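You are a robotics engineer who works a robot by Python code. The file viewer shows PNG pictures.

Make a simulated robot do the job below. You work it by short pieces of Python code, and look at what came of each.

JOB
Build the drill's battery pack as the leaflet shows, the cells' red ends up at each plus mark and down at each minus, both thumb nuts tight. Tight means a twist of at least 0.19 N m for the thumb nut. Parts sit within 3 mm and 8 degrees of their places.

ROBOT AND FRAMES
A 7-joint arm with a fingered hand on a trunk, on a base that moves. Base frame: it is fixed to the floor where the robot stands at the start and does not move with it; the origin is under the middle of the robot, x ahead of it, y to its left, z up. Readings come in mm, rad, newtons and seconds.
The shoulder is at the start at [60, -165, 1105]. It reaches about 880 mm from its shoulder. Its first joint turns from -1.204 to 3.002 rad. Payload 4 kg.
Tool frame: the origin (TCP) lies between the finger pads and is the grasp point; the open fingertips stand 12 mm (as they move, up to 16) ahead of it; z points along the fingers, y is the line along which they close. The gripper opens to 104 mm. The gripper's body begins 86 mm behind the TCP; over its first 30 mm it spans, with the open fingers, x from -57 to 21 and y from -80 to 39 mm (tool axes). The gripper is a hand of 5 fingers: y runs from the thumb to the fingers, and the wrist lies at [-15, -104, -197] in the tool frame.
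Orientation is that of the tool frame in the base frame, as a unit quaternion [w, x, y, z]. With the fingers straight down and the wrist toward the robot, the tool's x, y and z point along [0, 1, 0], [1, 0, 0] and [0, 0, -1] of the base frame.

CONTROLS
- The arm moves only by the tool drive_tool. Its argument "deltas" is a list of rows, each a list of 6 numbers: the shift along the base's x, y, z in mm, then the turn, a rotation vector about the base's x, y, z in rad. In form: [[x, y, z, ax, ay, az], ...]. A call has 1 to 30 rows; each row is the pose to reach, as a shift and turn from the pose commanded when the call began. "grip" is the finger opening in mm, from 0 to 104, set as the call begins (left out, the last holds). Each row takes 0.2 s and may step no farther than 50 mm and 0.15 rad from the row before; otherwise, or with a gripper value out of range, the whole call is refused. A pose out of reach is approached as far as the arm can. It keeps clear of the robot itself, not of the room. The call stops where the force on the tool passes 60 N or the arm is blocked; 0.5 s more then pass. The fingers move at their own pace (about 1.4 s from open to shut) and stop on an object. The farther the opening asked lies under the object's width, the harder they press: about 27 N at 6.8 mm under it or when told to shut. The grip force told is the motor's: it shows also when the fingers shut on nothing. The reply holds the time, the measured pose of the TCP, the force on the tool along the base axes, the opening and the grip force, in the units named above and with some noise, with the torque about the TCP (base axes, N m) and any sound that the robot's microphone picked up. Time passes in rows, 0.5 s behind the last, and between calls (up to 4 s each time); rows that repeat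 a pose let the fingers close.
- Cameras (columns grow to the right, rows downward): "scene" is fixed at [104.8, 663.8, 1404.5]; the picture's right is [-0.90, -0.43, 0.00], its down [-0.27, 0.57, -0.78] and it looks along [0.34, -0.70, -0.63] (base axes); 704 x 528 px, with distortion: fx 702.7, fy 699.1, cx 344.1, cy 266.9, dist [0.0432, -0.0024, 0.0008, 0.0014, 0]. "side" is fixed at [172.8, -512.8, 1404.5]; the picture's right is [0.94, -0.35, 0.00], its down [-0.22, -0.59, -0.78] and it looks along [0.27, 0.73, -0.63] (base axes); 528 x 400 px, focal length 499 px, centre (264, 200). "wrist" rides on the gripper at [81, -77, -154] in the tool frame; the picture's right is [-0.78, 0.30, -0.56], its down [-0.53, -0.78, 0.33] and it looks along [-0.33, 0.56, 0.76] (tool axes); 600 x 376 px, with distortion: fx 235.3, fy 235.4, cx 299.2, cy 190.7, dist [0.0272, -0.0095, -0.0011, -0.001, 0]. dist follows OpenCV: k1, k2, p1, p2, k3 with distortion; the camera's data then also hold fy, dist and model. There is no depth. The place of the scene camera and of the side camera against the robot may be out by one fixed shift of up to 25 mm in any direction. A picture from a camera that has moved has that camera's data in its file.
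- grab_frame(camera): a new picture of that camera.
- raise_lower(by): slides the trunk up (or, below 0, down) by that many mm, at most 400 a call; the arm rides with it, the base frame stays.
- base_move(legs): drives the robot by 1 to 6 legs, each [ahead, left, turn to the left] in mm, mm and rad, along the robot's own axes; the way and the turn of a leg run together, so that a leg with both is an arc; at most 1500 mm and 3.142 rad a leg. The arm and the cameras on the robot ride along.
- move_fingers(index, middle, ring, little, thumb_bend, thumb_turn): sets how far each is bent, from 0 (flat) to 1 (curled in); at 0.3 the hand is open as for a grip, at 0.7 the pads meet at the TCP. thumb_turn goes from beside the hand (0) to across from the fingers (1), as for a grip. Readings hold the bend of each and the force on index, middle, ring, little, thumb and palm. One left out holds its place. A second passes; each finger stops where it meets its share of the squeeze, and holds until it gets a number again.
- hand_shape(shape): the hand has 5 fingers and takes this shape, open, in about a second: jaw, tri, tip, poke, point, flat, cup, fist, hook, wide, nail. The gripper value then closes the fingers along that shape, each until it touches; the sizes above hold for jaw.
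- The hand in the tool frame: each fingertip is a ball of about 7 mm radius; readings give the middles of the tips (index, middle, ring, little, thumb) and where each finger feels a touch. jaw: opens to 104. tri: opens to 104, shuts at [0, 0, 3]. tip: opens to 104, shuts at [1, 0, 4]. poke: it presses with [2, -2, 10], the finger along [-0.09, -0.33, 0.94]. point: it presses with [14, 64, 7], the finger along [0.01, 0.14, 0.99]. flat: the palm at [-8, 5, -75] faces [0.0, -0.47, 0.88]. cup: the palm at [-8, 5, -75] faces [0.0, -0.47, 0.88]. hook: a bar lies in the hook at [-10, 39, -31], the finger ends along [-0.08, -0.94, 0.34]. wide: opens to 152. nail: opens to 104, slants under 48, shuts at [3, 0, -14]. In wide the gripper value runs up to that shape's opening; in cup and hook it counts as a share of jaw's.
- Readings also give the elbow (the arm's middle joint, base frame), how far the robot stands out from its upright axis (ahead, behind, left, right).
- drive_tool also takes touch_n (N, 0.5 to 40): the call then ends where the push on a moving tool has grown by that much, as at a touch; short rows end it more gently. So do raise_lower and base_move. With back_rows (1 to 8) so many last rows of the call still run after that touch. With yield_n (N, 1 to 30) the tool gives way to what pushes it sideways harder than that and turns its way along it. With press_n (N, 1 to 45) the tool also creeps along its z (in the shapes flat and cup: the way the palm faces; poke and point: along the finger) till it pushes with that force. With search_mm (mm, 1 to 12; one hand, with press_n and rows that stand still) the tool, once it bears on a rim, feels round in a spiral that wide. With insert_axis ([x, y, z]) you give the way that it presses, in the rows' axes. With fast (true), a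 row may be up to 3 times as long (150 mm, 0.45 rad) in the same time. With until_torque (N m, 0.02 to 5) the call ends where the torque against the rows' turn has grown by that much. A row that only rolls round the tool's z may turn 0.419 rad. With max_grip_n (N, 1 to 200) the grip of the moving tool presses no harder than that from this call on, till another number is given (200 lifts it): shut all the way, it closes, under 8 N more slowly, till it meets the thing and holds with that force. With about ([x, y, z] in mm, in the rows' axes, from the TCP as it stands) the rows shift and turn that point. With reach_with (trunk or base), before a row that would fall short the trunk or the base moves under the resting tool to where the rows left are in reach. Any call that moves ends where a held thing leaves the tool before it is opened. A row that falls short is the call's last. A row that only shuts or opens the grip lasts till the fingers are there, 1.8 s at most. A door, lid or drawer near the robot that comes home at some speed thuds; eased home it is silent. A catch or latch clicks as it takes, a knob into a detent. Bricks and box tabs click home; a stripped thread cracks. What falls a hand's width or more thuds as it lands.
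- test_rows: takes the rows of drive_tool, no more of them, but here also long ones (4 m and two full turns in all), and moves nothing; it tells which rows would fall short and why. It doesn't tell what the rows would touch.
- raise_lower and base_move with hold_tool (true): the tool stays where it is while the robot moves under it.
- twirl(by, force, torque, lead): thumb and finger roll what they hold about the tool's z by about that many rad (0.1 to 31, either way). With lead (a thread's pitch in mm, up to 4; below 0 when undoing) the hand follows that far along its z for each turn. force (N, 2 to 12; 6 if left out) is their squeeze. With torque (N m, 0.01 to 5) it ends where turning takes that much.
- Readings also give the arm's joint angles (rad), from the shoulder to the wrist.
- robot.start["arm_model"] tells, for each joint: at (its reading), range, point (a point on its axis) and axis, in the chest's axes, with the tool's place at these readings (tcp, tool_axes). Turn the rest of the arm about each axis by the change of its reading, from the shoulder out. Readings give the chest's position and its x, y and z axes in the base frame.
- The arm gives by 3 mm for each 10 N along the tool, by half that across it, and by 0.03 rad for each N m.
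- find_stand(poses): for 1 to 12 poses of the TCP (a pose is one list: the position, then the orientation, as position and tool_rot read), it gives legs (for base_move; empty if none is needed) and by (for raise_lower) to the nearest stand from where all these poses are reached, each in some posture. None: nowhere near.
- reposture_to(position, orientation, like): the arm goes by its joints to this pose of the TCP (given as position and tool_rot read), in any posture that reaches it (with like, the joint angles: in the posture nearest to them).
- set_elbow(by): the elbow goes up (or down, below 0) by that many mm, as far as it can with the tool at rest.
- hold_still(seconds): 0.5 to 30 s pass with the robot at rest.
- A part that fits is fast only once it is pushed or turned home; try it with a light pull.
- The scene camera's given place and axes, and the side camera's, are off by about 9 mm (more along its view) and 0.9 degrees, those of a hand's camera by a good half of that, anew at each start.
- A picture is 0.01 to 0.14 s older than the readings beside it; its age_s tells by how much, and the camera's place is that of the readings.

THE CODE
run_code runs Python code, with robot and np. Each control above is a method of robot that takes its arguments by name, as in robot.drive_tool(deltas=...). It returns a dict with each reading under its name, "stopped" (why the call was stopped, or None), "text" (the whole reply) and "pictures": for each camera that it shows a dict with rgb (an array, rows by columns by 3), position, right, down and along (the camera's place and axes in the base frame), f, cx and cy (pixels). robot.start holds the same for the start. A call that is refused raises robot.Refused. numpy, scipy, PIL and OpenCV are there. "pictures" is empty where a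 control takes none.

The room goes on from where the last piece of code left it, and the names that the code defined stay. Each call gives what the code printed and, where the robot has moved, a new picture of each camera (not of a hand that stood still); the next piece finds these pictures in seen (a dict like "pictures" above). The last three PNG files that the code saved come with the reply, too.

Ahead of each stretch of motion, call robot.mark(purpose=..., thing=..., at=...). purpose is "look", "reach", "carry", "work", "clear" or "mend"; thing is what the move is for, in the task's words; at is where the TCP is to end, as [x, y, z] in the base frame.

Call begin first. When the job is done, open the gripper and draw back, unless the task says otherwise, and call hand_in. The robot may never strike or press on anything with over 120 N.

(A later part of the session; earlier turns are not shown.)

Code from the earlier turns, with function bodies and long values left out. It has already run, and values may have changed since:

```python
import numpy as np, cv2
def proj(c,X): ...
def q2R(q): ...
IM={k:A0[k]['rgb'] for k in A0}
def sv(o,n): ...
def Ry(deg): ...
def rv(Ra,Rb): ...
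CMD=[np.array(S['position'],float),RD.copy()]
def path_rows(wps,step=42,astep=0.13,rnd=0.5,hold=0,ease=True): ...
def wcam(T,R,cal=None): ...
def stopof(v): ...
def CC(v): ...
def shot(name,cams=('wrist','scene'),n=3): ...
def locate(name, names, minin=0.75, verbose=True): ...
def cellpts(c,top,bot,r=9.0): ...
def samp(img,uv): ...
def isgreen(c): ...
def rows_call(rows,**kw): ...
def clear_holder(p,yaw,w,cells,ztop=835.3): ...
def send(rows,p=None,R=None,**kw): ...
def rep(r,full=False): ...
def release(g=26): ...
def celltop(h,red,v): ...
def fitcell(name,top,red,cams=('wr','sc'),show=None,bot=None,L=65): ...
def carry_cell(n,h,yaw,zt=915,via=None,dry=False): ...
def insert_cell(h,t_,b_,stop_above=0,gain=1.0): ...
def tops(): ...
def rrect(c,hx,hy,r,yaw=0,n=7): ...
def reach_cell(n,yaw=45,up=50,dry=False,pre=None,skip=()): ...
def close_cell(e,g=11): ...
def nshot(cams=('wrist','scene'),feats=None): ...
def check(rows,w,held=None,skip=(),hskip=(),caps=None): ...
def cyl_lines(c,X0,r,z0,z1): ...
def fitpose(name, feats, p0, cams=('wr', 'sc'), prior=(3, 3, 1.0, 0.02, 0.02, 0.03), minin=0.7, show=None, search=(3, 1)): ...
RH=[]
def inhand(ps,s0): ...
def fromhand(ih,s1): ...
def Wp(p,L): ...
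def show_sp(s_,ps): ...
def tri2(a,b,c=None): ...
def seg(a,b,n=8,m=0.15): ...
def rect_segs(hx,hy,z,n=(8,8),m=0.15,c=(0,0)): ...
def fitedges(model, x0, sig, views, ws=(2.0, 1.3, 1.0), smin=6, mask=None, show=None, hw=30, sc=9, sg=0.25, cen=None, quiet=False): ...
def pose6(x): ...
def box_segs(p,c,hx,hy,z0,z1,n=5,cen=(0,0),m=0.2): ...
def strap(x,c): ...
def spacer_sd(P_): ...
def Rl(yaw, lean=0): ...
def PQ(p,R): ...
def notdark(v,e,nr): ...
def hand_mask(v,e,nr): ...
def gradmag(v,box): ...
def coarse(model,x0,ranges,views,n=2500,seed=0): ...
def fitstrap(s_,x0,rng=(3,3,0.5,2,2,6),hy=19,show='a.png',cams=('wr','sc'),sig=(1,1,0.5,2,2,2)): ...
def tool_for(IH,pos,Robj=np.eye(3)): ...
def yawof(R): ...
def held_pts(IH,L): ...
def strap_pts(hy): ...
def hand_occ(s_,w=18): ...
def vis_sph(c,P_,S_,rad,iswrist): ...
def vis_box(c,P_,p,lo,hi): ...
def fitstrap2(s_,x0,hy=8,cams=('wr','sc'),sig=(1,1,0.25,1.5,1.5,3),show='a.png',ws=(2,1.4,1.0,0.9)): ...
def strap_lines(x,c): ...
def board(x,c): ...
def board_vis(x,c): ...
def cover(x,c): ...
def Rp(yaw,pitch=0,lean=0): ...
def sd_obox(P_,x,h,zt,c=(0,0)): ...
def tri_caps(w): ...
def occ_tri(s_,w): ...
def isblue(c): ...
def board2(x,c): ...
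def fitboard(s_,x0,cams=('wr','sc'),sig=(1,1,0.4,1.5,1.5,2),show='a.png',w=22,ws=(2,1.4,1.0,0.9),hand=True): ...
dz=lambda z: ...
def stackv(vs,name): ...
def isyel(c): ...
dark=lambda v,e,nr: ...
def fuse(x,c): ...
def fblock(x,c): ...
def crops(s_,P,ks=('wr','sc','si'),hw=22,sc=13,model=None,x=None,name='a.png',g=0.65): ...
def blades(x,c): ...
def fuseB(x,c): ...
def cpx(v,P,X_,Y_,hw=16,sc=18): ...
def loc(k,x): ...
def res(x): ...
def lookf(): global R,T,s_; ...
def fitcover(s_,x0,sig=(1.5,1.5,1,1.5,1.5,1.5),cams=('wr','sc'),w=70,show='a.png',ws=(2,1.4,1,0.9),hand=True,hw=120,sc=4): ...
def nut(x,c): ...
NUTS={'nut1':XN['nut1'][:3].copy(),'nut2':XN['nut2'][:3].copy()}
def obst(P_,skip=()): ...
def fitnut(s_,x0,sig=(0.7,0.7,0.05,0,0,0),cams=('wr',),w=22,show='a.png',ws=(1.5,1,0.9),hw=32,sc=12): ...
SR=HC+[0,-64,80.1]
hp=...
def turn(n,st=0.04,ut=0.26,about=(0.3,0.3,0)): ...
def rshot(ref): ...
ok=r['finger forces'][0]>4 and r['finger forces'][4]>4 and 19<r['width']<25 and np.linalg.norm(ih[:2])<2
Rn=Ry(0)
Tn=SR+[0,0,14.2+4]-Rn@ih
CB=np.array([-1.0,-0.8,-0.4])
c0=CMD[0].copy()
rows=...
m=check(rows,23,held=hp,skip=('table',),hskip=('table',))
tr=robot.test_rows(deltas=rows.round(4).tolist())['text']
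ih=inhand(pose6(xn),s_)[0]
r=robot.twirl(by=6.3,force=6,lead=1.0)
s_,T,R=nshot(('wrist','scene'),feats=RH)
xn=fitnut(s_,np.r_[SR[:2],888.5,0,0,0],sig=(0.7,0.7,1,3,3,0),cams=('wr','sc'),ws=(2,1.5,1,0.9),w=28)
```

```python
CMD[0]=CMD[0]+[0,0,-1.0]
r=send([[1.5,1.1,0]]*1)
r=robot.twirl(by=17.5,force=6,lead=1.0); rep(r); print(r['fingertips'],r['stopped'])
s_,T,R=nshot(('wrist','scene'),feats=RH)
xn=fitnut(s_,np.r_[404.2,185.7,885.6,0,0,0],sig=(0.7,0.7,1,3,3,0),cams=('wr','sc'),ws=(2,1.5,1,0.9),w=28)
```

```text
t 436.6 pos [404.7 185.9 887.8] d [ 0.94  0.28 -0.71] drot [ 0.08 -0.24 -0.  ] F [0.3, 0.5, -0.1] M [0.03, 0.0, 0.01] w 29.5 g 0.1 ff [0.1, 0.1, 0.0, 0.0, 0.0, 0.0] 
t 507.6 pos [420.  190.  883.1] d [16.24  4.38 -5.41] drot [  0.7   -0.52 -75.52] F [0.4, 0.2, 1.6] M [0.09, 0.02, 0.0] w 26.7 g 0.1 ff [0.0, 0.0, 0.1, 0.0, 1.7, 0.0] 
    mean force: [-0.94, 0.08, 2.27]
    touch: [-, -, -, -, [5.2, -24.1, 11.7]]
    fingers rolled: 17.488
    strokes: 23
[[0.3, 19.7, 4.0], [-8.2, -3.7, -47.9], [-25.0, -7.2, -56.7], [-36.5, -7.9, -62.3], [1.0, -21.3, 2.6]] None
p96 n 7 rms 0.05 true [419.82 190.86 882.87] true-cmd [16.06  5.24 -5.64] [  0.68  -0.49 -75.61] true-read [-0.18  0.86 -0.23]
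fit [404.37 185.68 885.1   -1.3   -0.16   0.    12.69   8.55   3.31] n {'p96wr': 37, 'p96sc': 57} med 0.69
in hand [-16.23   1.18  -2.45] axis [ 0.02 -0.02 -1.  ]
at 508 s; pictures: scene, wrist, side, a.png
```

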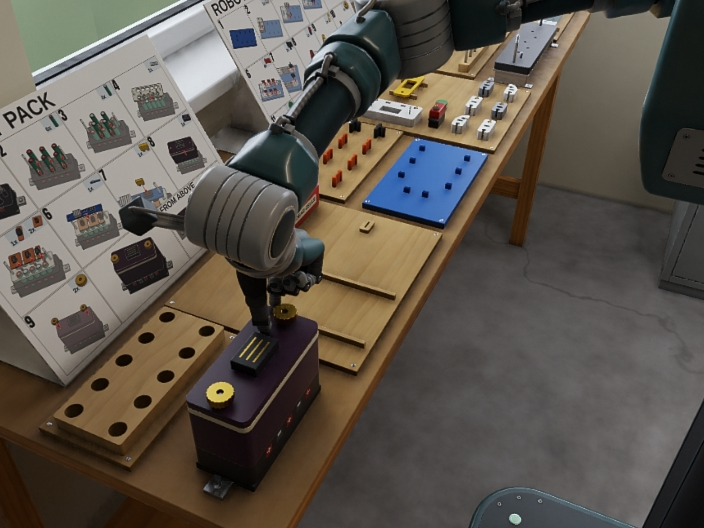

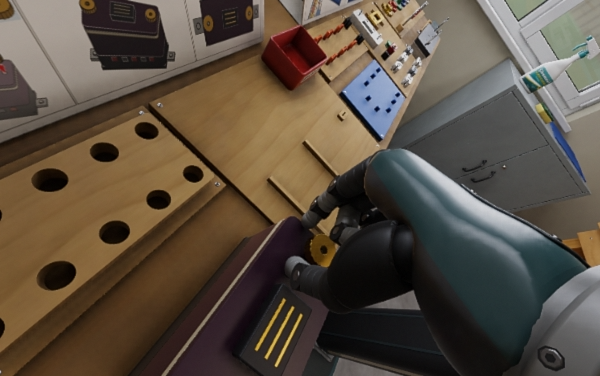

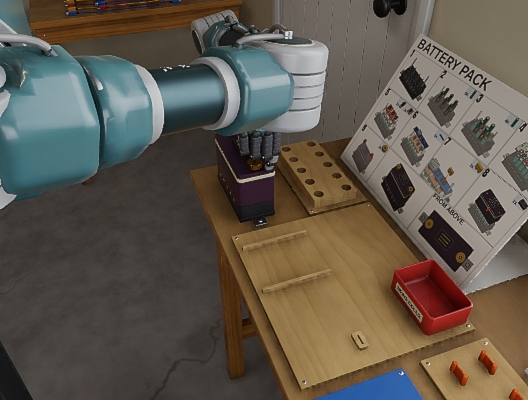

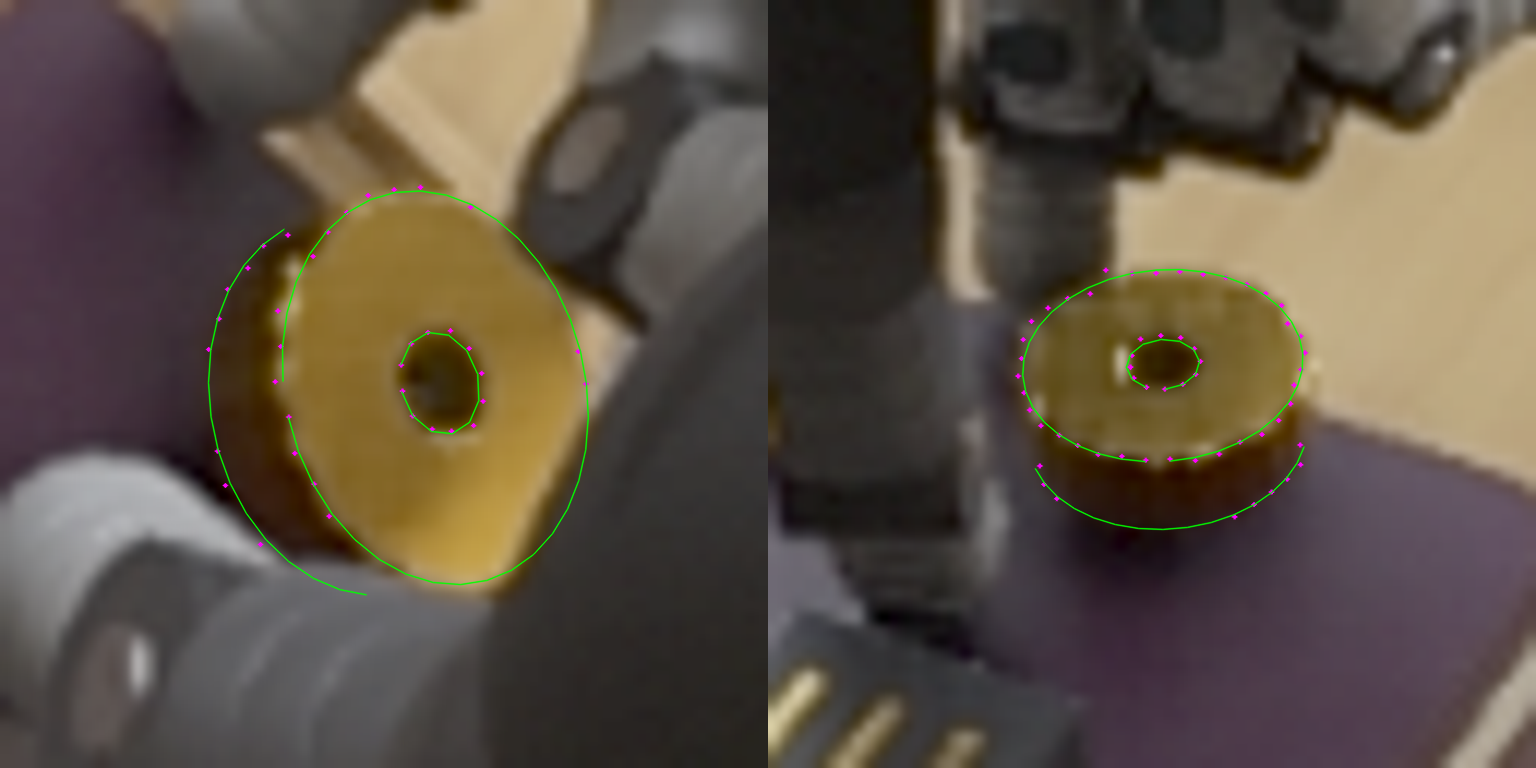

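```python
print(r['text'])
NUTS['nutR']=np.array([404.3,185.7,885.2])
CMD[0]=T-np.array([0.3,0.3,0.8]); CMD[1]=R.copy()
Rg=Ry(0); Tg=NUTS['nutR']+[0,0,0.1]-Rg@[-0.2,0.6,0]; CB=np.array([-0.3,-0.3,-0.3])
rows,p_,R_=path_rows([(CMD[0]+[0,0,19],None,10),(Tg+CB+[0,0,24],Rg)],astep=0.14)
print(rows[:4].round(2)); m=check(rows,28,skip=('cover',)); tr=robot.test_rows(deltas=rows.round(4).tolist())['text']; print(tr)
robot.mark(purpose='reach',thing='thumb nut',at=Tg.round(1).tolist())
if m>1.5 and tr.startswith('every row'):
    r=send(rows)
    r=robot.hand_shape(shape='tri'); rep(r)
    s_,T,R=nshot(('wrist','scene','side'),feats=RH)
    xn=fitnut(s_,np.r_[NUTS['nutR'],0,0,0],sig=(0.7,0.7,0.7,1,1,0),cams=('wr','sc'),ws=(2,1.5,1,0.9),w=100)
```

```text
time: 507.6
position: [420.0, 190.0, 883.1]
tool_rot: [-0.001, 0.992, 0.126, 0.007]
wrist_force: [0.4, 0.2, 1.6]
mean force: [-0.94, 0.08, 2.27]
moment: [0.09, 0.02, 0.0]
width: 26.7
grip_force: 0.1
shape: tip
bend: [0.59, 0.93, 0.95, 0.96, 0.58, 1.0]
finger forces: [0.0, 0.0, 0.1, 0.0, 1.7, 0.0]
fingertips: [[0.3, 19.7, 4.0], [-8.2, -3.7, -47.9], [-25.0, -7.2, -56.7], [-36.5, -7.9, -62.3], [1.0, -21.3, 2.6]]
touch: [-, -, -, -, [5.2, -24.1, 11.7]]
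joint angles: [1.34, -0.356, -1.766, 1.206, 1.243, -2.014, 2.897]
elbow: [362.9, -28.4, 1141.6]
trunk travel left (down, up): [-712.0, 198.0]
robot x, y, heading: [-1.5, 1.7, 0.0]
stands out: [452.0, 240.0, 340.0, 240.0]
chest position: [2.6, -0.1, 1217.8]
chest axes: [[1.0, -0.0016, -0.0025], [0.0016, 1.0, -0.0003], [0.0025, 0.0003, 1.0]]
fingers rolled: 17.488
strokes: 23
[[-0.   -0.    4.98 -0.    0.    0.  ]
 [-0.07 -0.02 13.59 -0.    0.    0.01]
 [-0.85 -0.26 18.91 -0.    0.    0.07]
 [-2.38 -0.73 20.17 -0.    0.    0.2 ]]
rows 13 clear [('block', 2.0, 0.0), ('nutR', 5.3, 1.2), ('sR', 15.3, 0.0), ('nutL', 66.0, 0.0), ('sL', 77.2, 0.0)]
every row is in reach
fingertips at the last pose, as now bent (base frame): [[424.0, 184.0, 906.0], [400.0, 175.0, 957.0], [397.0, 159.0, 966.0], [396.0, 148.0, 972.0], [383.0, 185.0, 908.0]]
t 510.7 pos [404.7 183.6 910.5] d [ 1.3 -2.   1.5] drot [0.   0.16 0.16] F [0.2, 0.4, -0.2] M [0.02, 0.0, -0.02] w 25.6 g 0.1 ff [0.1, 0.0, 0.0, 0.0, 0.0, 0.0] 
t 511.6 pos [404.7 183.9 910.1] d [ 1.3 -1.7  1.1] drot [ 0.    0.16 -0.08] F [-0.8, 0.5, 0.4] M [-0.01, 0.0, -0.01] w 101.2 g 0.0 ff [0.0, 0.0, 0.1, 0.0, 0.1, 0.0] 
p97 n 10 rms 0.07 true [403.04 184.43 910.23] true-cmd [-0.36 -1.17  1.23] [-0.    0.21 -0.08] true-read [-1.66  0.53  0.13]
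fit [404.21 185.73 885.5   -0.69  -0.94   0.    12.69   8.55   3.31] n {'p97wr': 57, 'p97sc': 57} med 0.57
in hand [ 1.31  1.25 24.73] axis [ 0.01 -0.02 -1.  ]
at 512 s; pictures: scene, wrist, side, a.png
```

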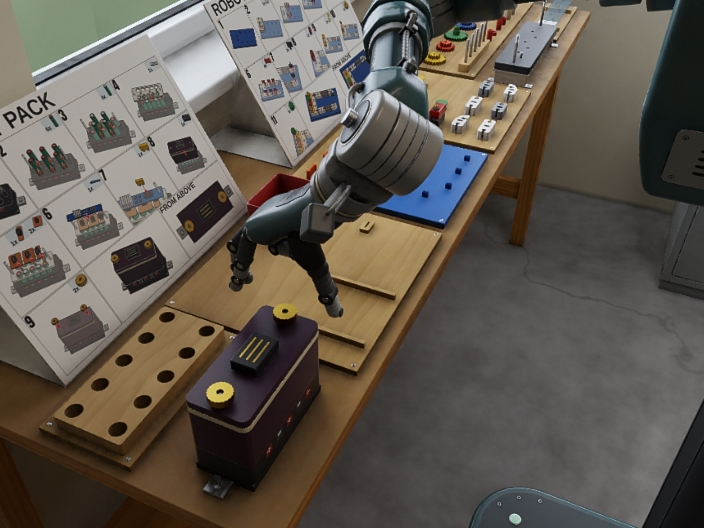

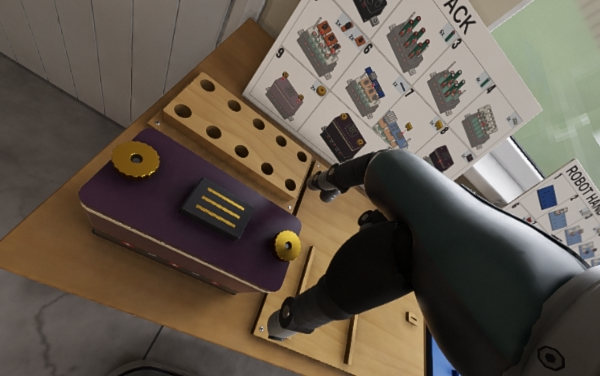

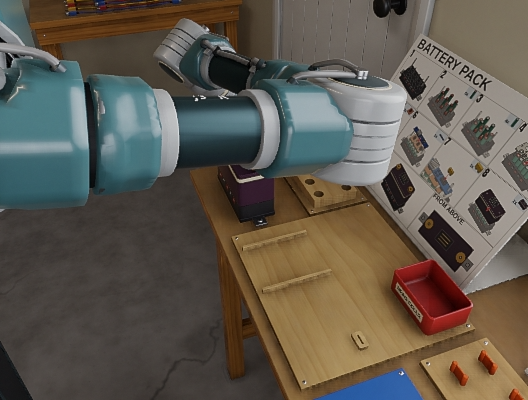

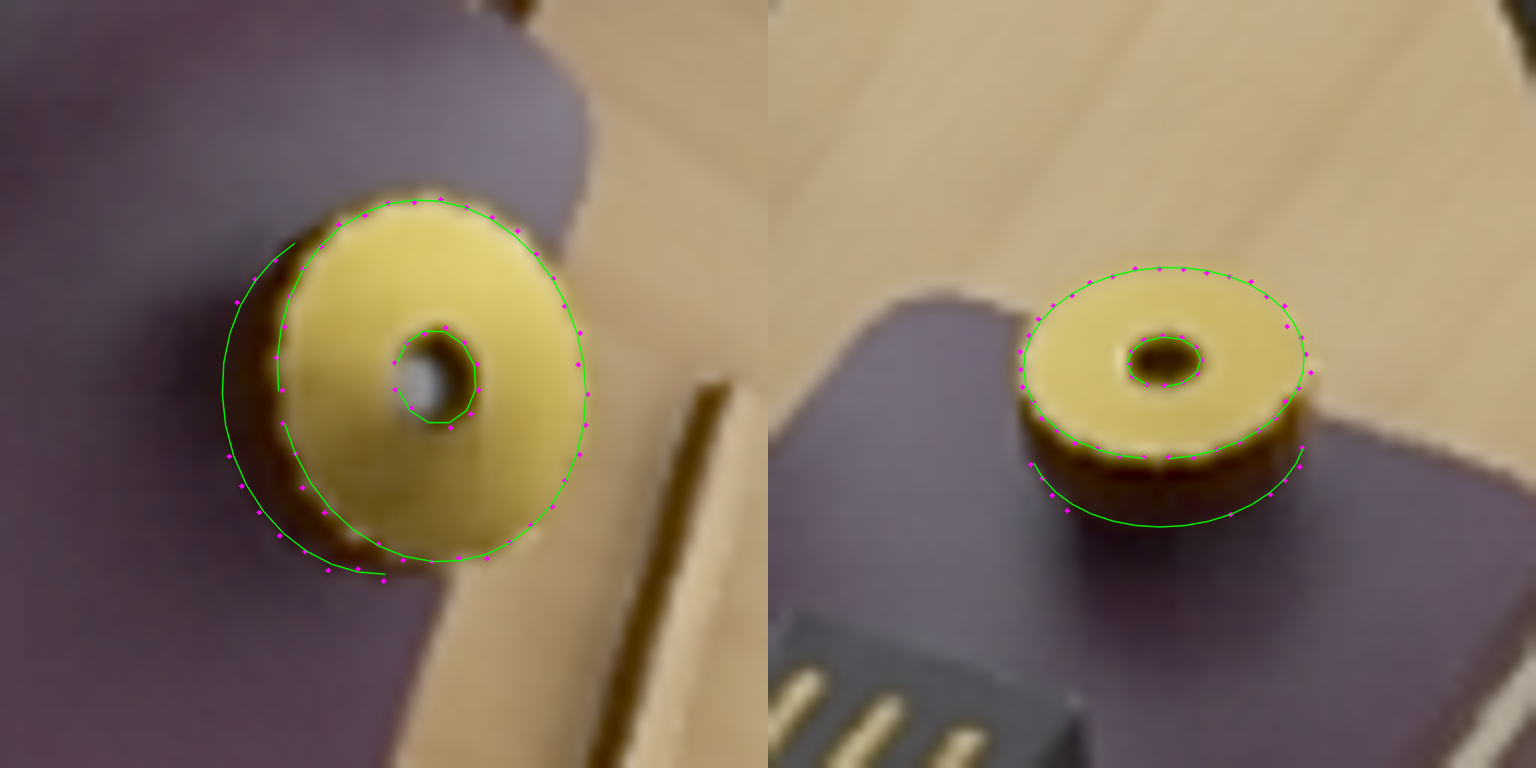

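```python
NUTS['nutR']=np.array([404.25,185.7,885.4])
Rg=Ry(0); Tg=NUTS['nutR']+[0,0,0.1]-Rg@[-0.2,0.6,0]
d=np.r_[Tg-T,rv(R,Rg)]; print(d[:3],np.degrees(d[3:]))
rows=[np.r_[d[:2]*min(1,f*3),d[2]*f,d[3:]*min(1,f*3)] for f in(0.04,0.13,0.27,0.46,0.7,0.9,1)]
r=send(rows,grip=35,touch_n=4); print(r['fingertips'])
r=send([[0]*6]*4,grip=0,max_grip_n=27); print(r['fingertips'])
s_,T,R=nshot(('wrist','scene'),feats=RH)
xn=fitnut(s_,np.r_[NUTS['nutR'],0,0,0],sig=(0.7,0.7,0.1,0,0,0),cams=('wr',),w=20,show='b.png')
ff=r['finger forces']; off=xn[:3]-T
if min(ff[0],ff[1])>6 and np.linalg.norm(off[:2])<2.2 and abs(off[2])<1.5:
    robot.mark(purpose='work',thing='thumb nut',at=T.round(1).tolist())
    r=turn(16,ut=0.27,about=(float(off[0]),float(off[1]),0))
    s_,T,R=nshot(('wrist','scene'),feats=RH); crops(s_,T,ks=('wr','sc'),hw=32,sc=12)
```

```text
[  0.61   1.47 -24.73] [ 0.   -0.21  0.08]
t 513.5 pos [404.5 185.4 885.4] d [ 0.49 -1.67  1.13] drot [ 0.08 -0.03 -0.08] F [-0.4, 0.4, 0.0] M [-0.02, -0.01, 0.01] w 35.1 g 0.1 ff [0.0, 0.0, 0.1, 0.0, 0.0, 0.1] 
[[9.2, 25.5, 3.6], [-9.5, 24.9, 4.6], [-25.0, -7.1, -55.1], [-36.5, -7.9, -62.3], [0.3, -25.3, 2.7]]
t 515.4 pos [404.2 184.2 885.5] d [ 0.19 -2.87  1.23] drot [ 0.08 -0.03 -0.08] F [-1.2, -0.5, 0.7] M [-0.03, -0.04, 0.02] w 16.4 g 19.3 ff [9.1, 9.2, 0.0, 0.0, 17.8, 0.0] 
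    mean force: [-0.09, -0.48, 0.02]
    touch: [[7.2, 11.1, 2.9], [-5.6, 10.3, 4.7], -, -, [1.4, -12.4, 2.9]]
[[9.1, 14.5, 2.8], [-9.0, 14.1, 4.0], [-24.4, -7.3, -61.7], [-36.2, -7.8, -68.1], [0.4, -16.8, 3.2]]
p98 n 10 rms 0.06 true [403.58 185.8  885.4 ] true-cmd [-0.43 -1.27  1.13] [ 0.12  0.01 -0.22] true-read [-0.62  1.6  -0.1 ]
fit [404.16 185.85 885.41   0.     0.     0.    12.69   8.55   3.31] n {'p98wr': 36} med 0.67
in hand [ 0.05  0.58 -0.01] axis [ 0.  0. -1.]
t 521.1 pos [401.9 181.9 885.1] d [-2.11 -5.17  0.83] drot [-0.29  0.22  0.34] F [-9.4, -10.7, -0.3] M [-0.02, -0.05, 0.13] w 12.4 g 27.5 ff [17.9, 17.2, 0.0, 0.1, 26.4, 0.0] 
    touch: [[8.0, 11.6, 3.9], [-5.6, 7.7, 3.5], -, -, [2.0, -11.6, 2.1]]
[[10.3, 14.9, 3.6], [-9.1, 10.1, 2.9], [-24.9, -4.1, -64.5], [-36.6, -5.0, -71.6], [-2.2, -14.3, 2.0]] turned -36.254112443611355 yaw -36.25428438356352
p99 n 10 rms 0.1 true [401.25 183.95 885.26] true-cmd [-2.76 -3.13  0.99] [-0.32  0.29  0.17] true-read [-0.65  2.05  0.16]
at 521 s; pictures: scene, wrist, side, b.png, a.png
```

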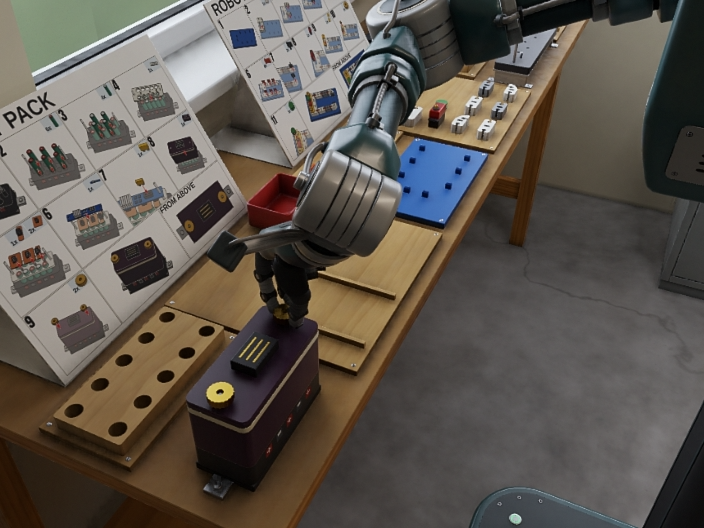

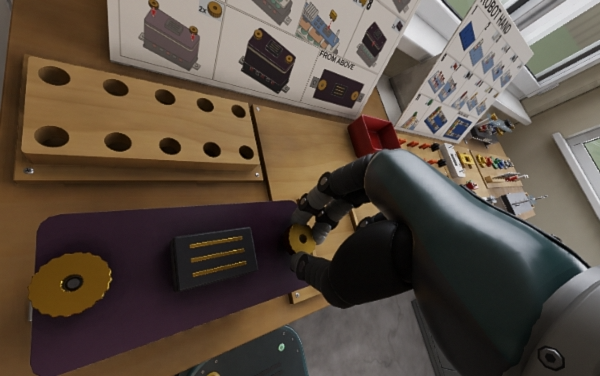

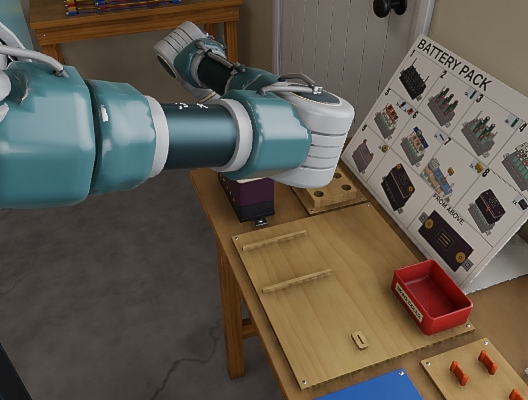

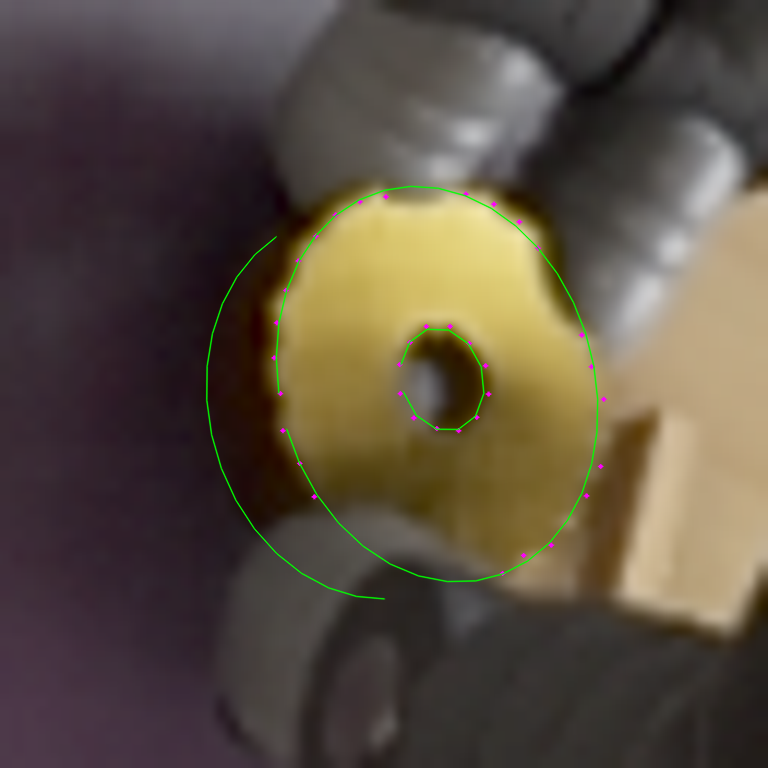

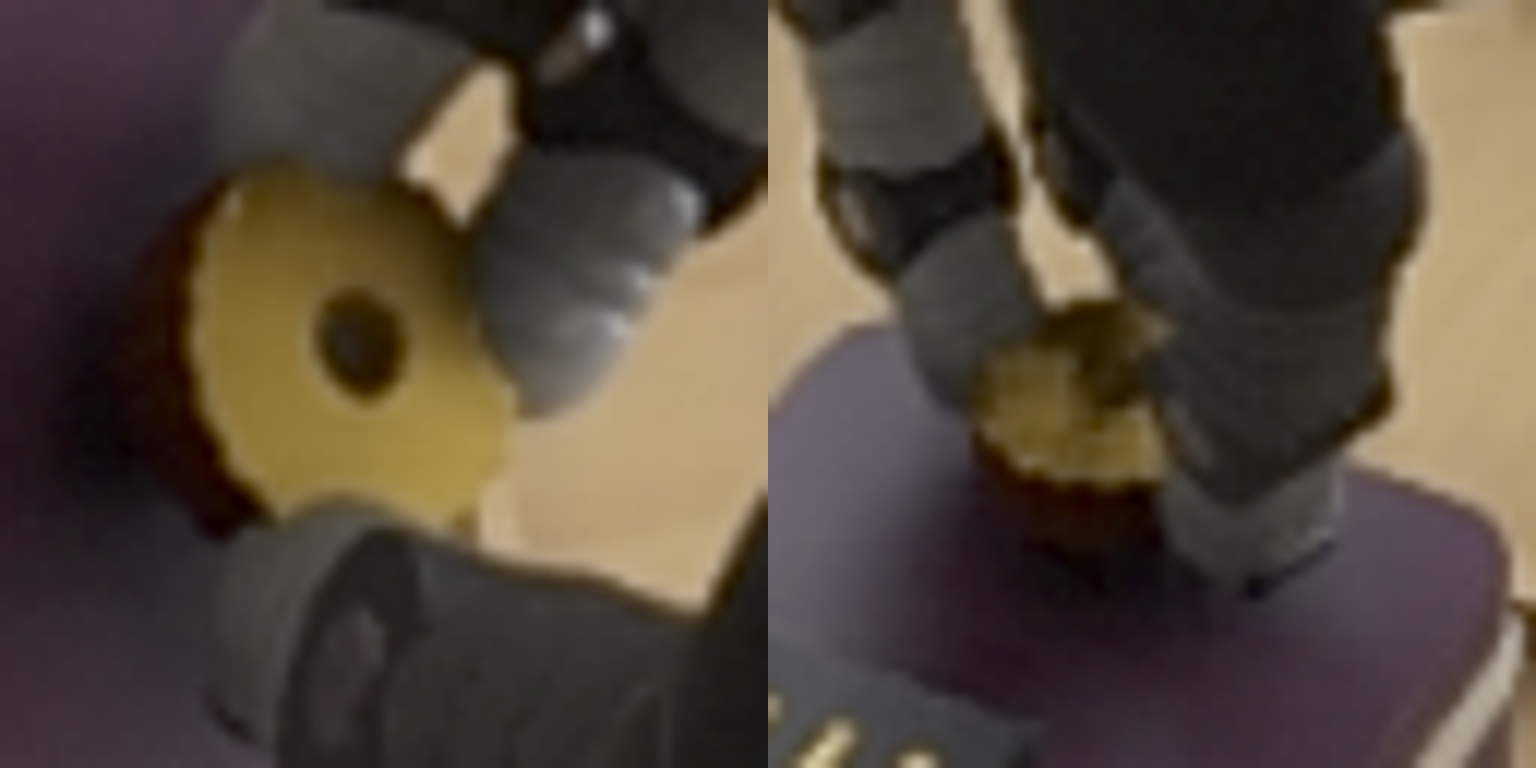

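```python
def polar(v,C,rr=(9,16),n=720):
    a=np.linspace(0,2*np.pi,n,endpoint=False); rs=np.arange(rr[0],rr[1],0.1)
    A,Rr=np.meshgrid(a,rs); P_=np.c_[(C[0]+Rr*np.cos(A)).ravel(),(C[1]+Rr*np.sin(A)).ravel(),np.full(A.size,C[2])]
    uv=proj(CC(v),P_).reshape(*A.shape,2).astype(np.float32); return cv2.remap(IM[v],uv[...,0],uv[...,1],cv2.INTER_CUBIC)
def ptile(vs,C):
    o=[]
    for v in vs:
        t=cv2.resize((255*(polar(v,C)/255.)**0.6).astype(np.uint8),(1800,140),interpolation=cv2.INTER_CUBIC)
        for k in range(0,360,10): cv2.line(t,(k*5,0),(k*5,8),(0,255,255),1); 
        for k in range(0,360,30): cv2.putText(t,str(k),(k*5+2,20),0,0.45,(0,255,255),1)
        cv2.putText(t,v,(5,132),0,0.5,(255,255,255),1); o.append(t)
    return np.vstack(o)
sv(ptile(['p96wr','p97wr','p98wr','p99wr','p96sc','p97sc','p98sc','p99sc'],NUTS['nutR']),'a.png')
sv(ptile(['p86wr','p87wr','p88wr','p89wr','p93wr','p97wr','p99wr','p86sc','p99sc'],NUTS['nutL']),'b.png')
```

```text
at 521 s; pictures: a.png, b.png
```

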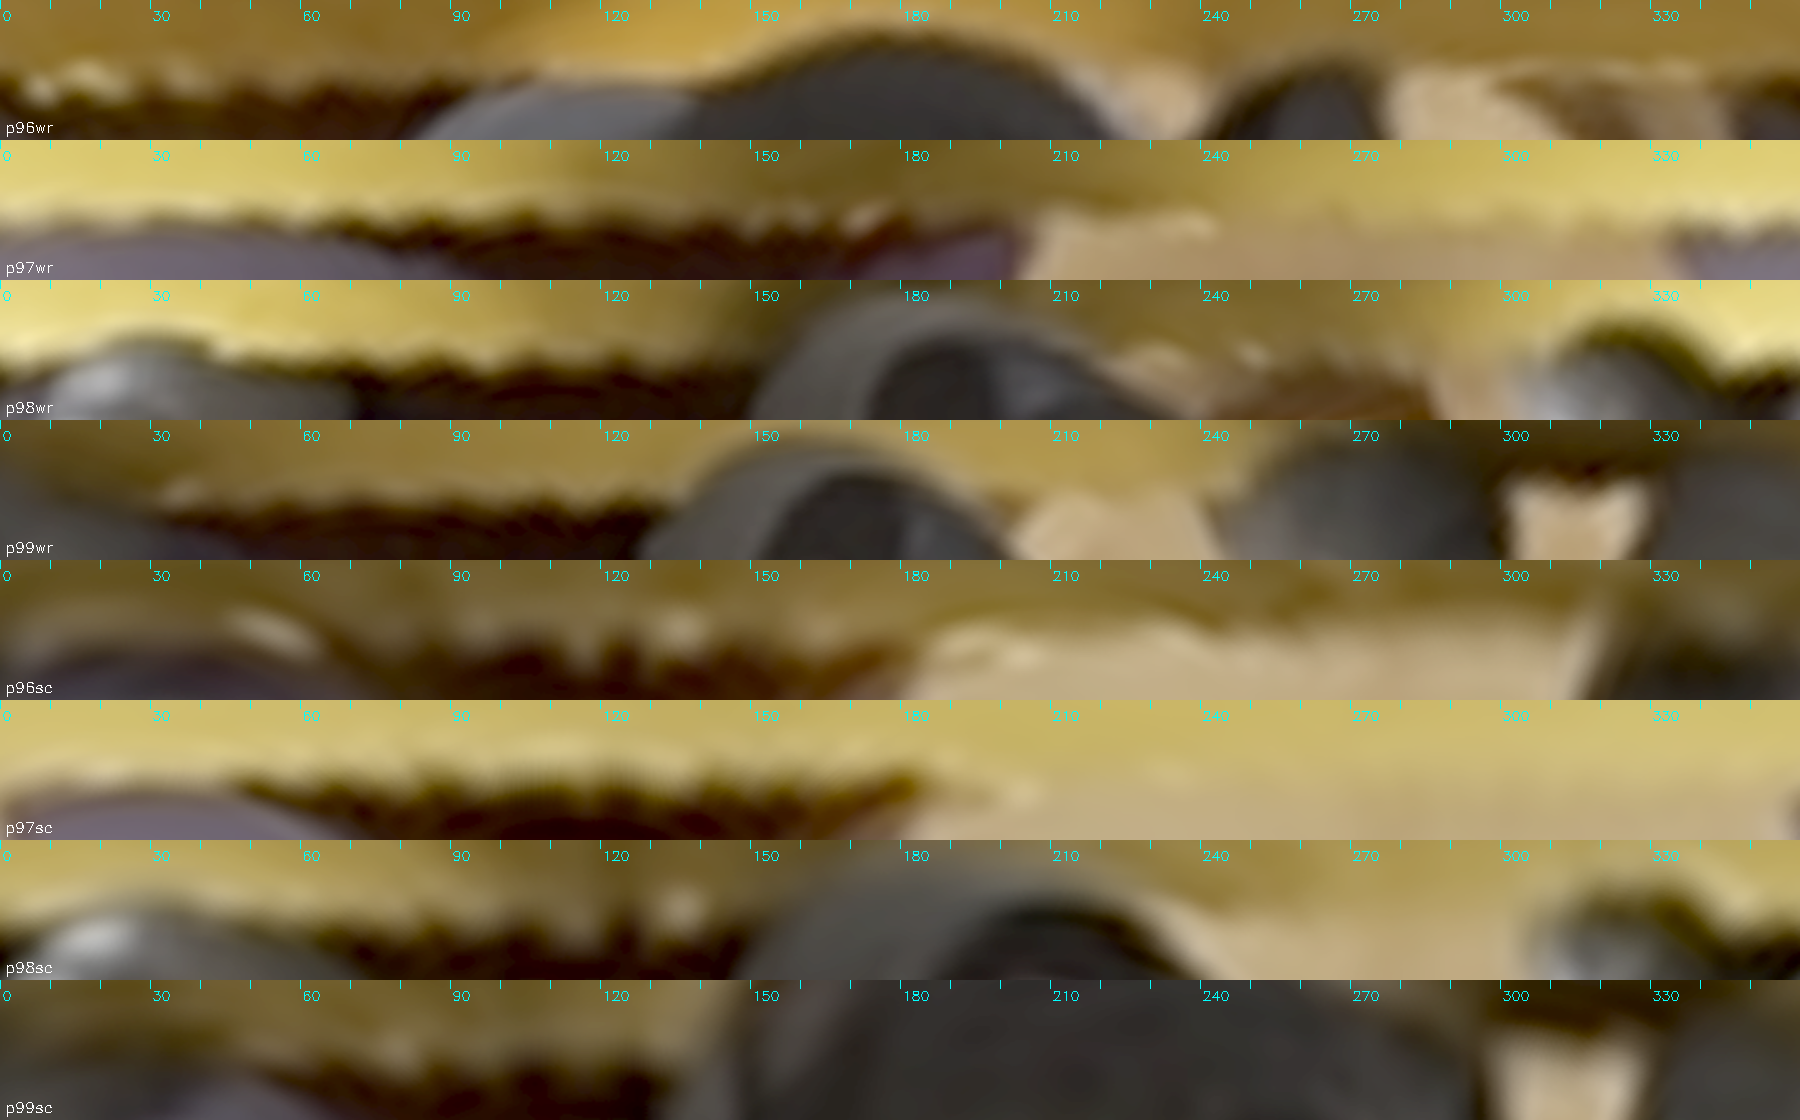

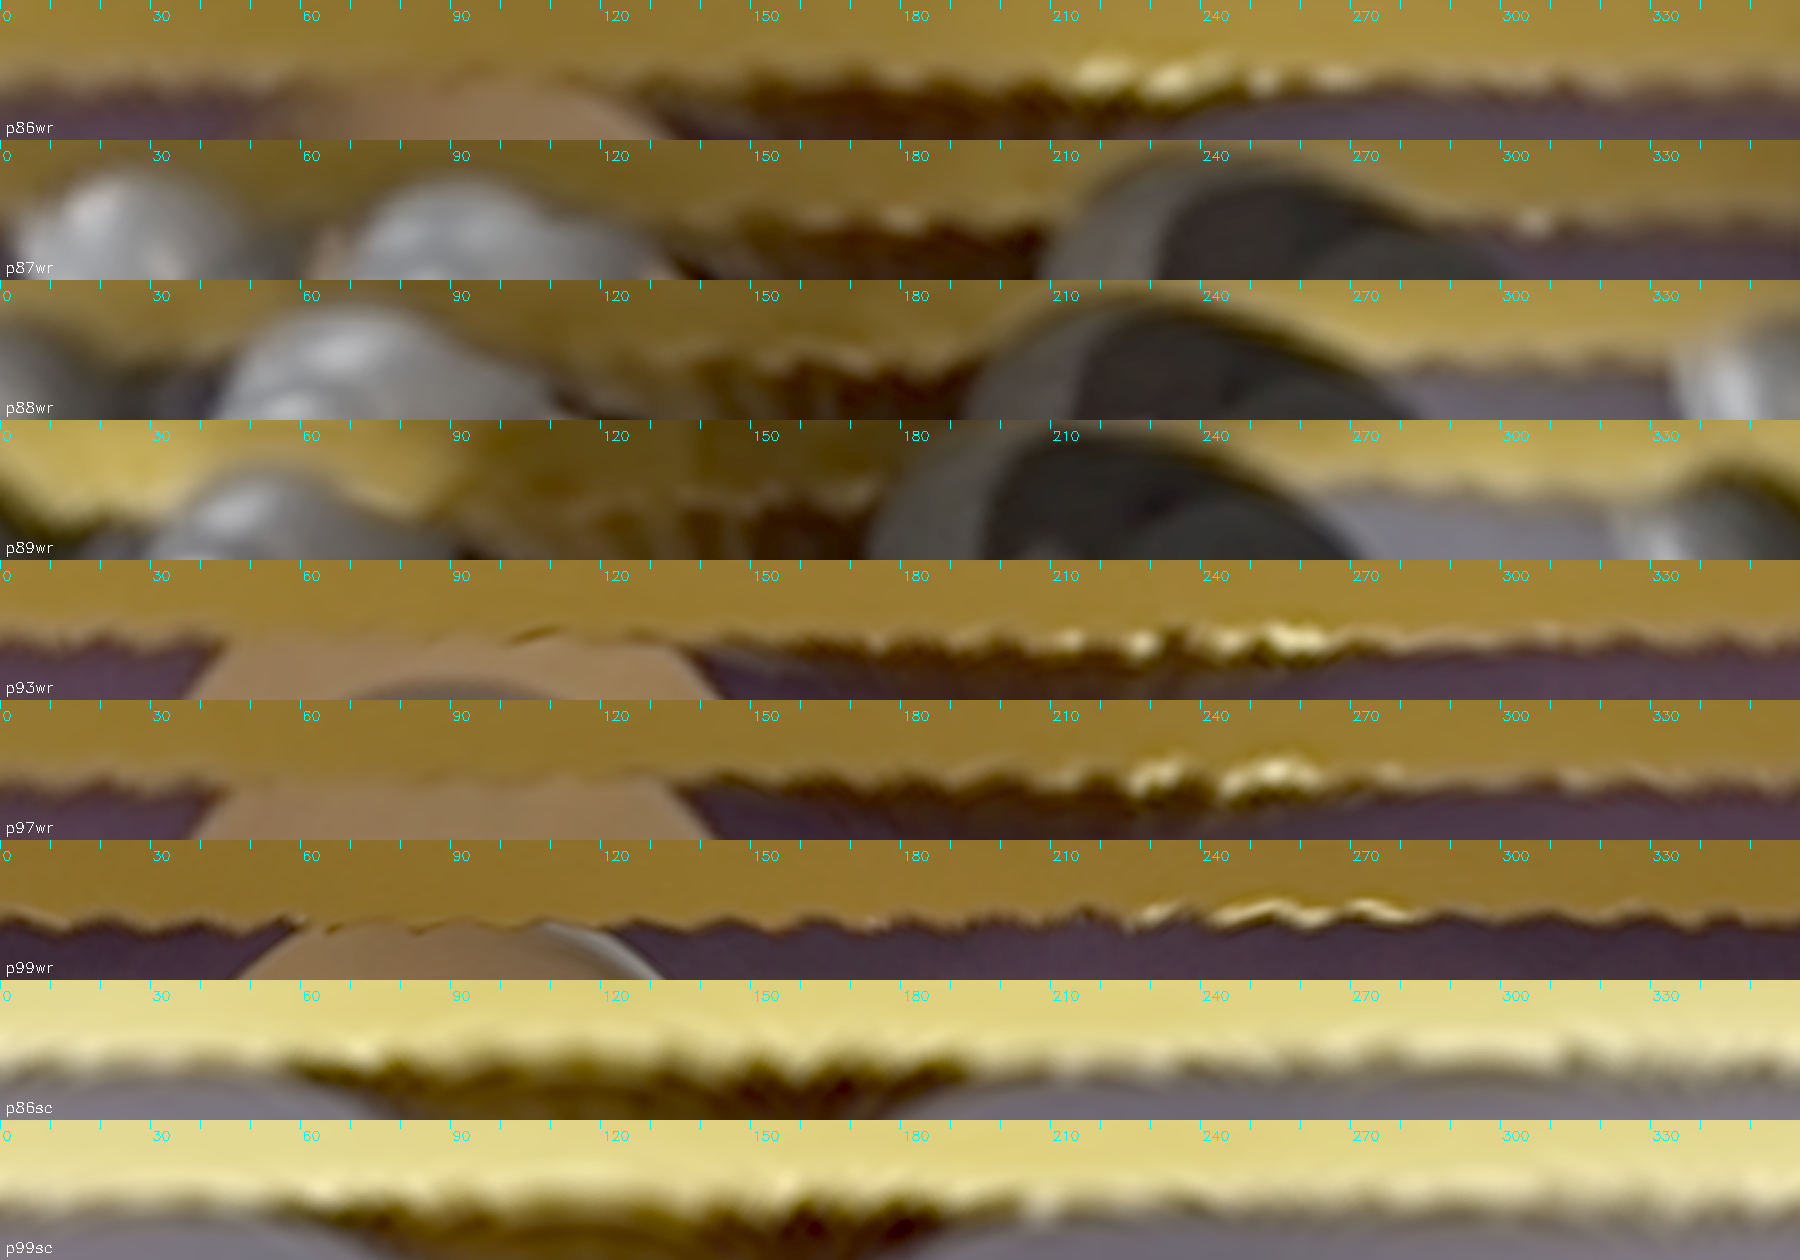

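```python
robot.mark(purpose='mend',thing='thumb nut',at=[403.6,185.8,885.4])
r=send([np.r_[0,0,0,0,0,0],np.r_[0.2,0,0,0,0,0.06],np.r_[0.4,0,0,0,0,0.19],np.r_[0.5,0,0,0,0,0.32],np.r_[0.5,0,0,0,0,0.38]],grip=33)
s_,T,R=nshot(('wrist','scene'),feats=RH); print(r['fingertips'],yawof(R))
xn=fitnut(s_,np.r_[NUTS['nutR'],0,0,0],sig=(0.7,0.7,0.3,0,0,0),cams=('wr','sc'),w=33,show='b.png')
sv(ptile(['p97wr','p98wr','p99wr',s_+'wr','p97sc',s_+'sc'],NUTS['nutR']),'a.png')
```

```text
t 524.3 pos [404.2 185.2 885.6] d [-0.31 -1.87  1.33] drot [ 0.17 -0.14  0.28] F [0.2, 0.6, -0.4] M [-0.02, -0.01, -0.02] w 34.2 g 0.0 ff [0.0, 0.0, 0.0, 0.0, 0.0, 0.0] 
p100 n 10 rms 0.08 true [403.8  187.39 885.66] true-cmd [-0.71  0.32  1.39] [ 0.16 -0.08  0.1 ] true-read [-0.4   2.19  0.06]
[[7.6, 22.7, 3.7], [-9.0, 23.1, 3.4], [-24.7, -7.5, -56.2], [-36.2, -7.5, -61.5], [1.0, -25.4, 2.6]] -14.715737784543833
fit [403.98 186.16 885.82   0.     0.     0.    12.69   8.55   3.31] n {'p100wr': 51, 'p100sc': 52} med 0.73
in hand [-1.14  0.48 -0.16] axis [ 0.  0. -1.]
at 524 s; pictures: scene, wrist, side, b.png, a.png
```

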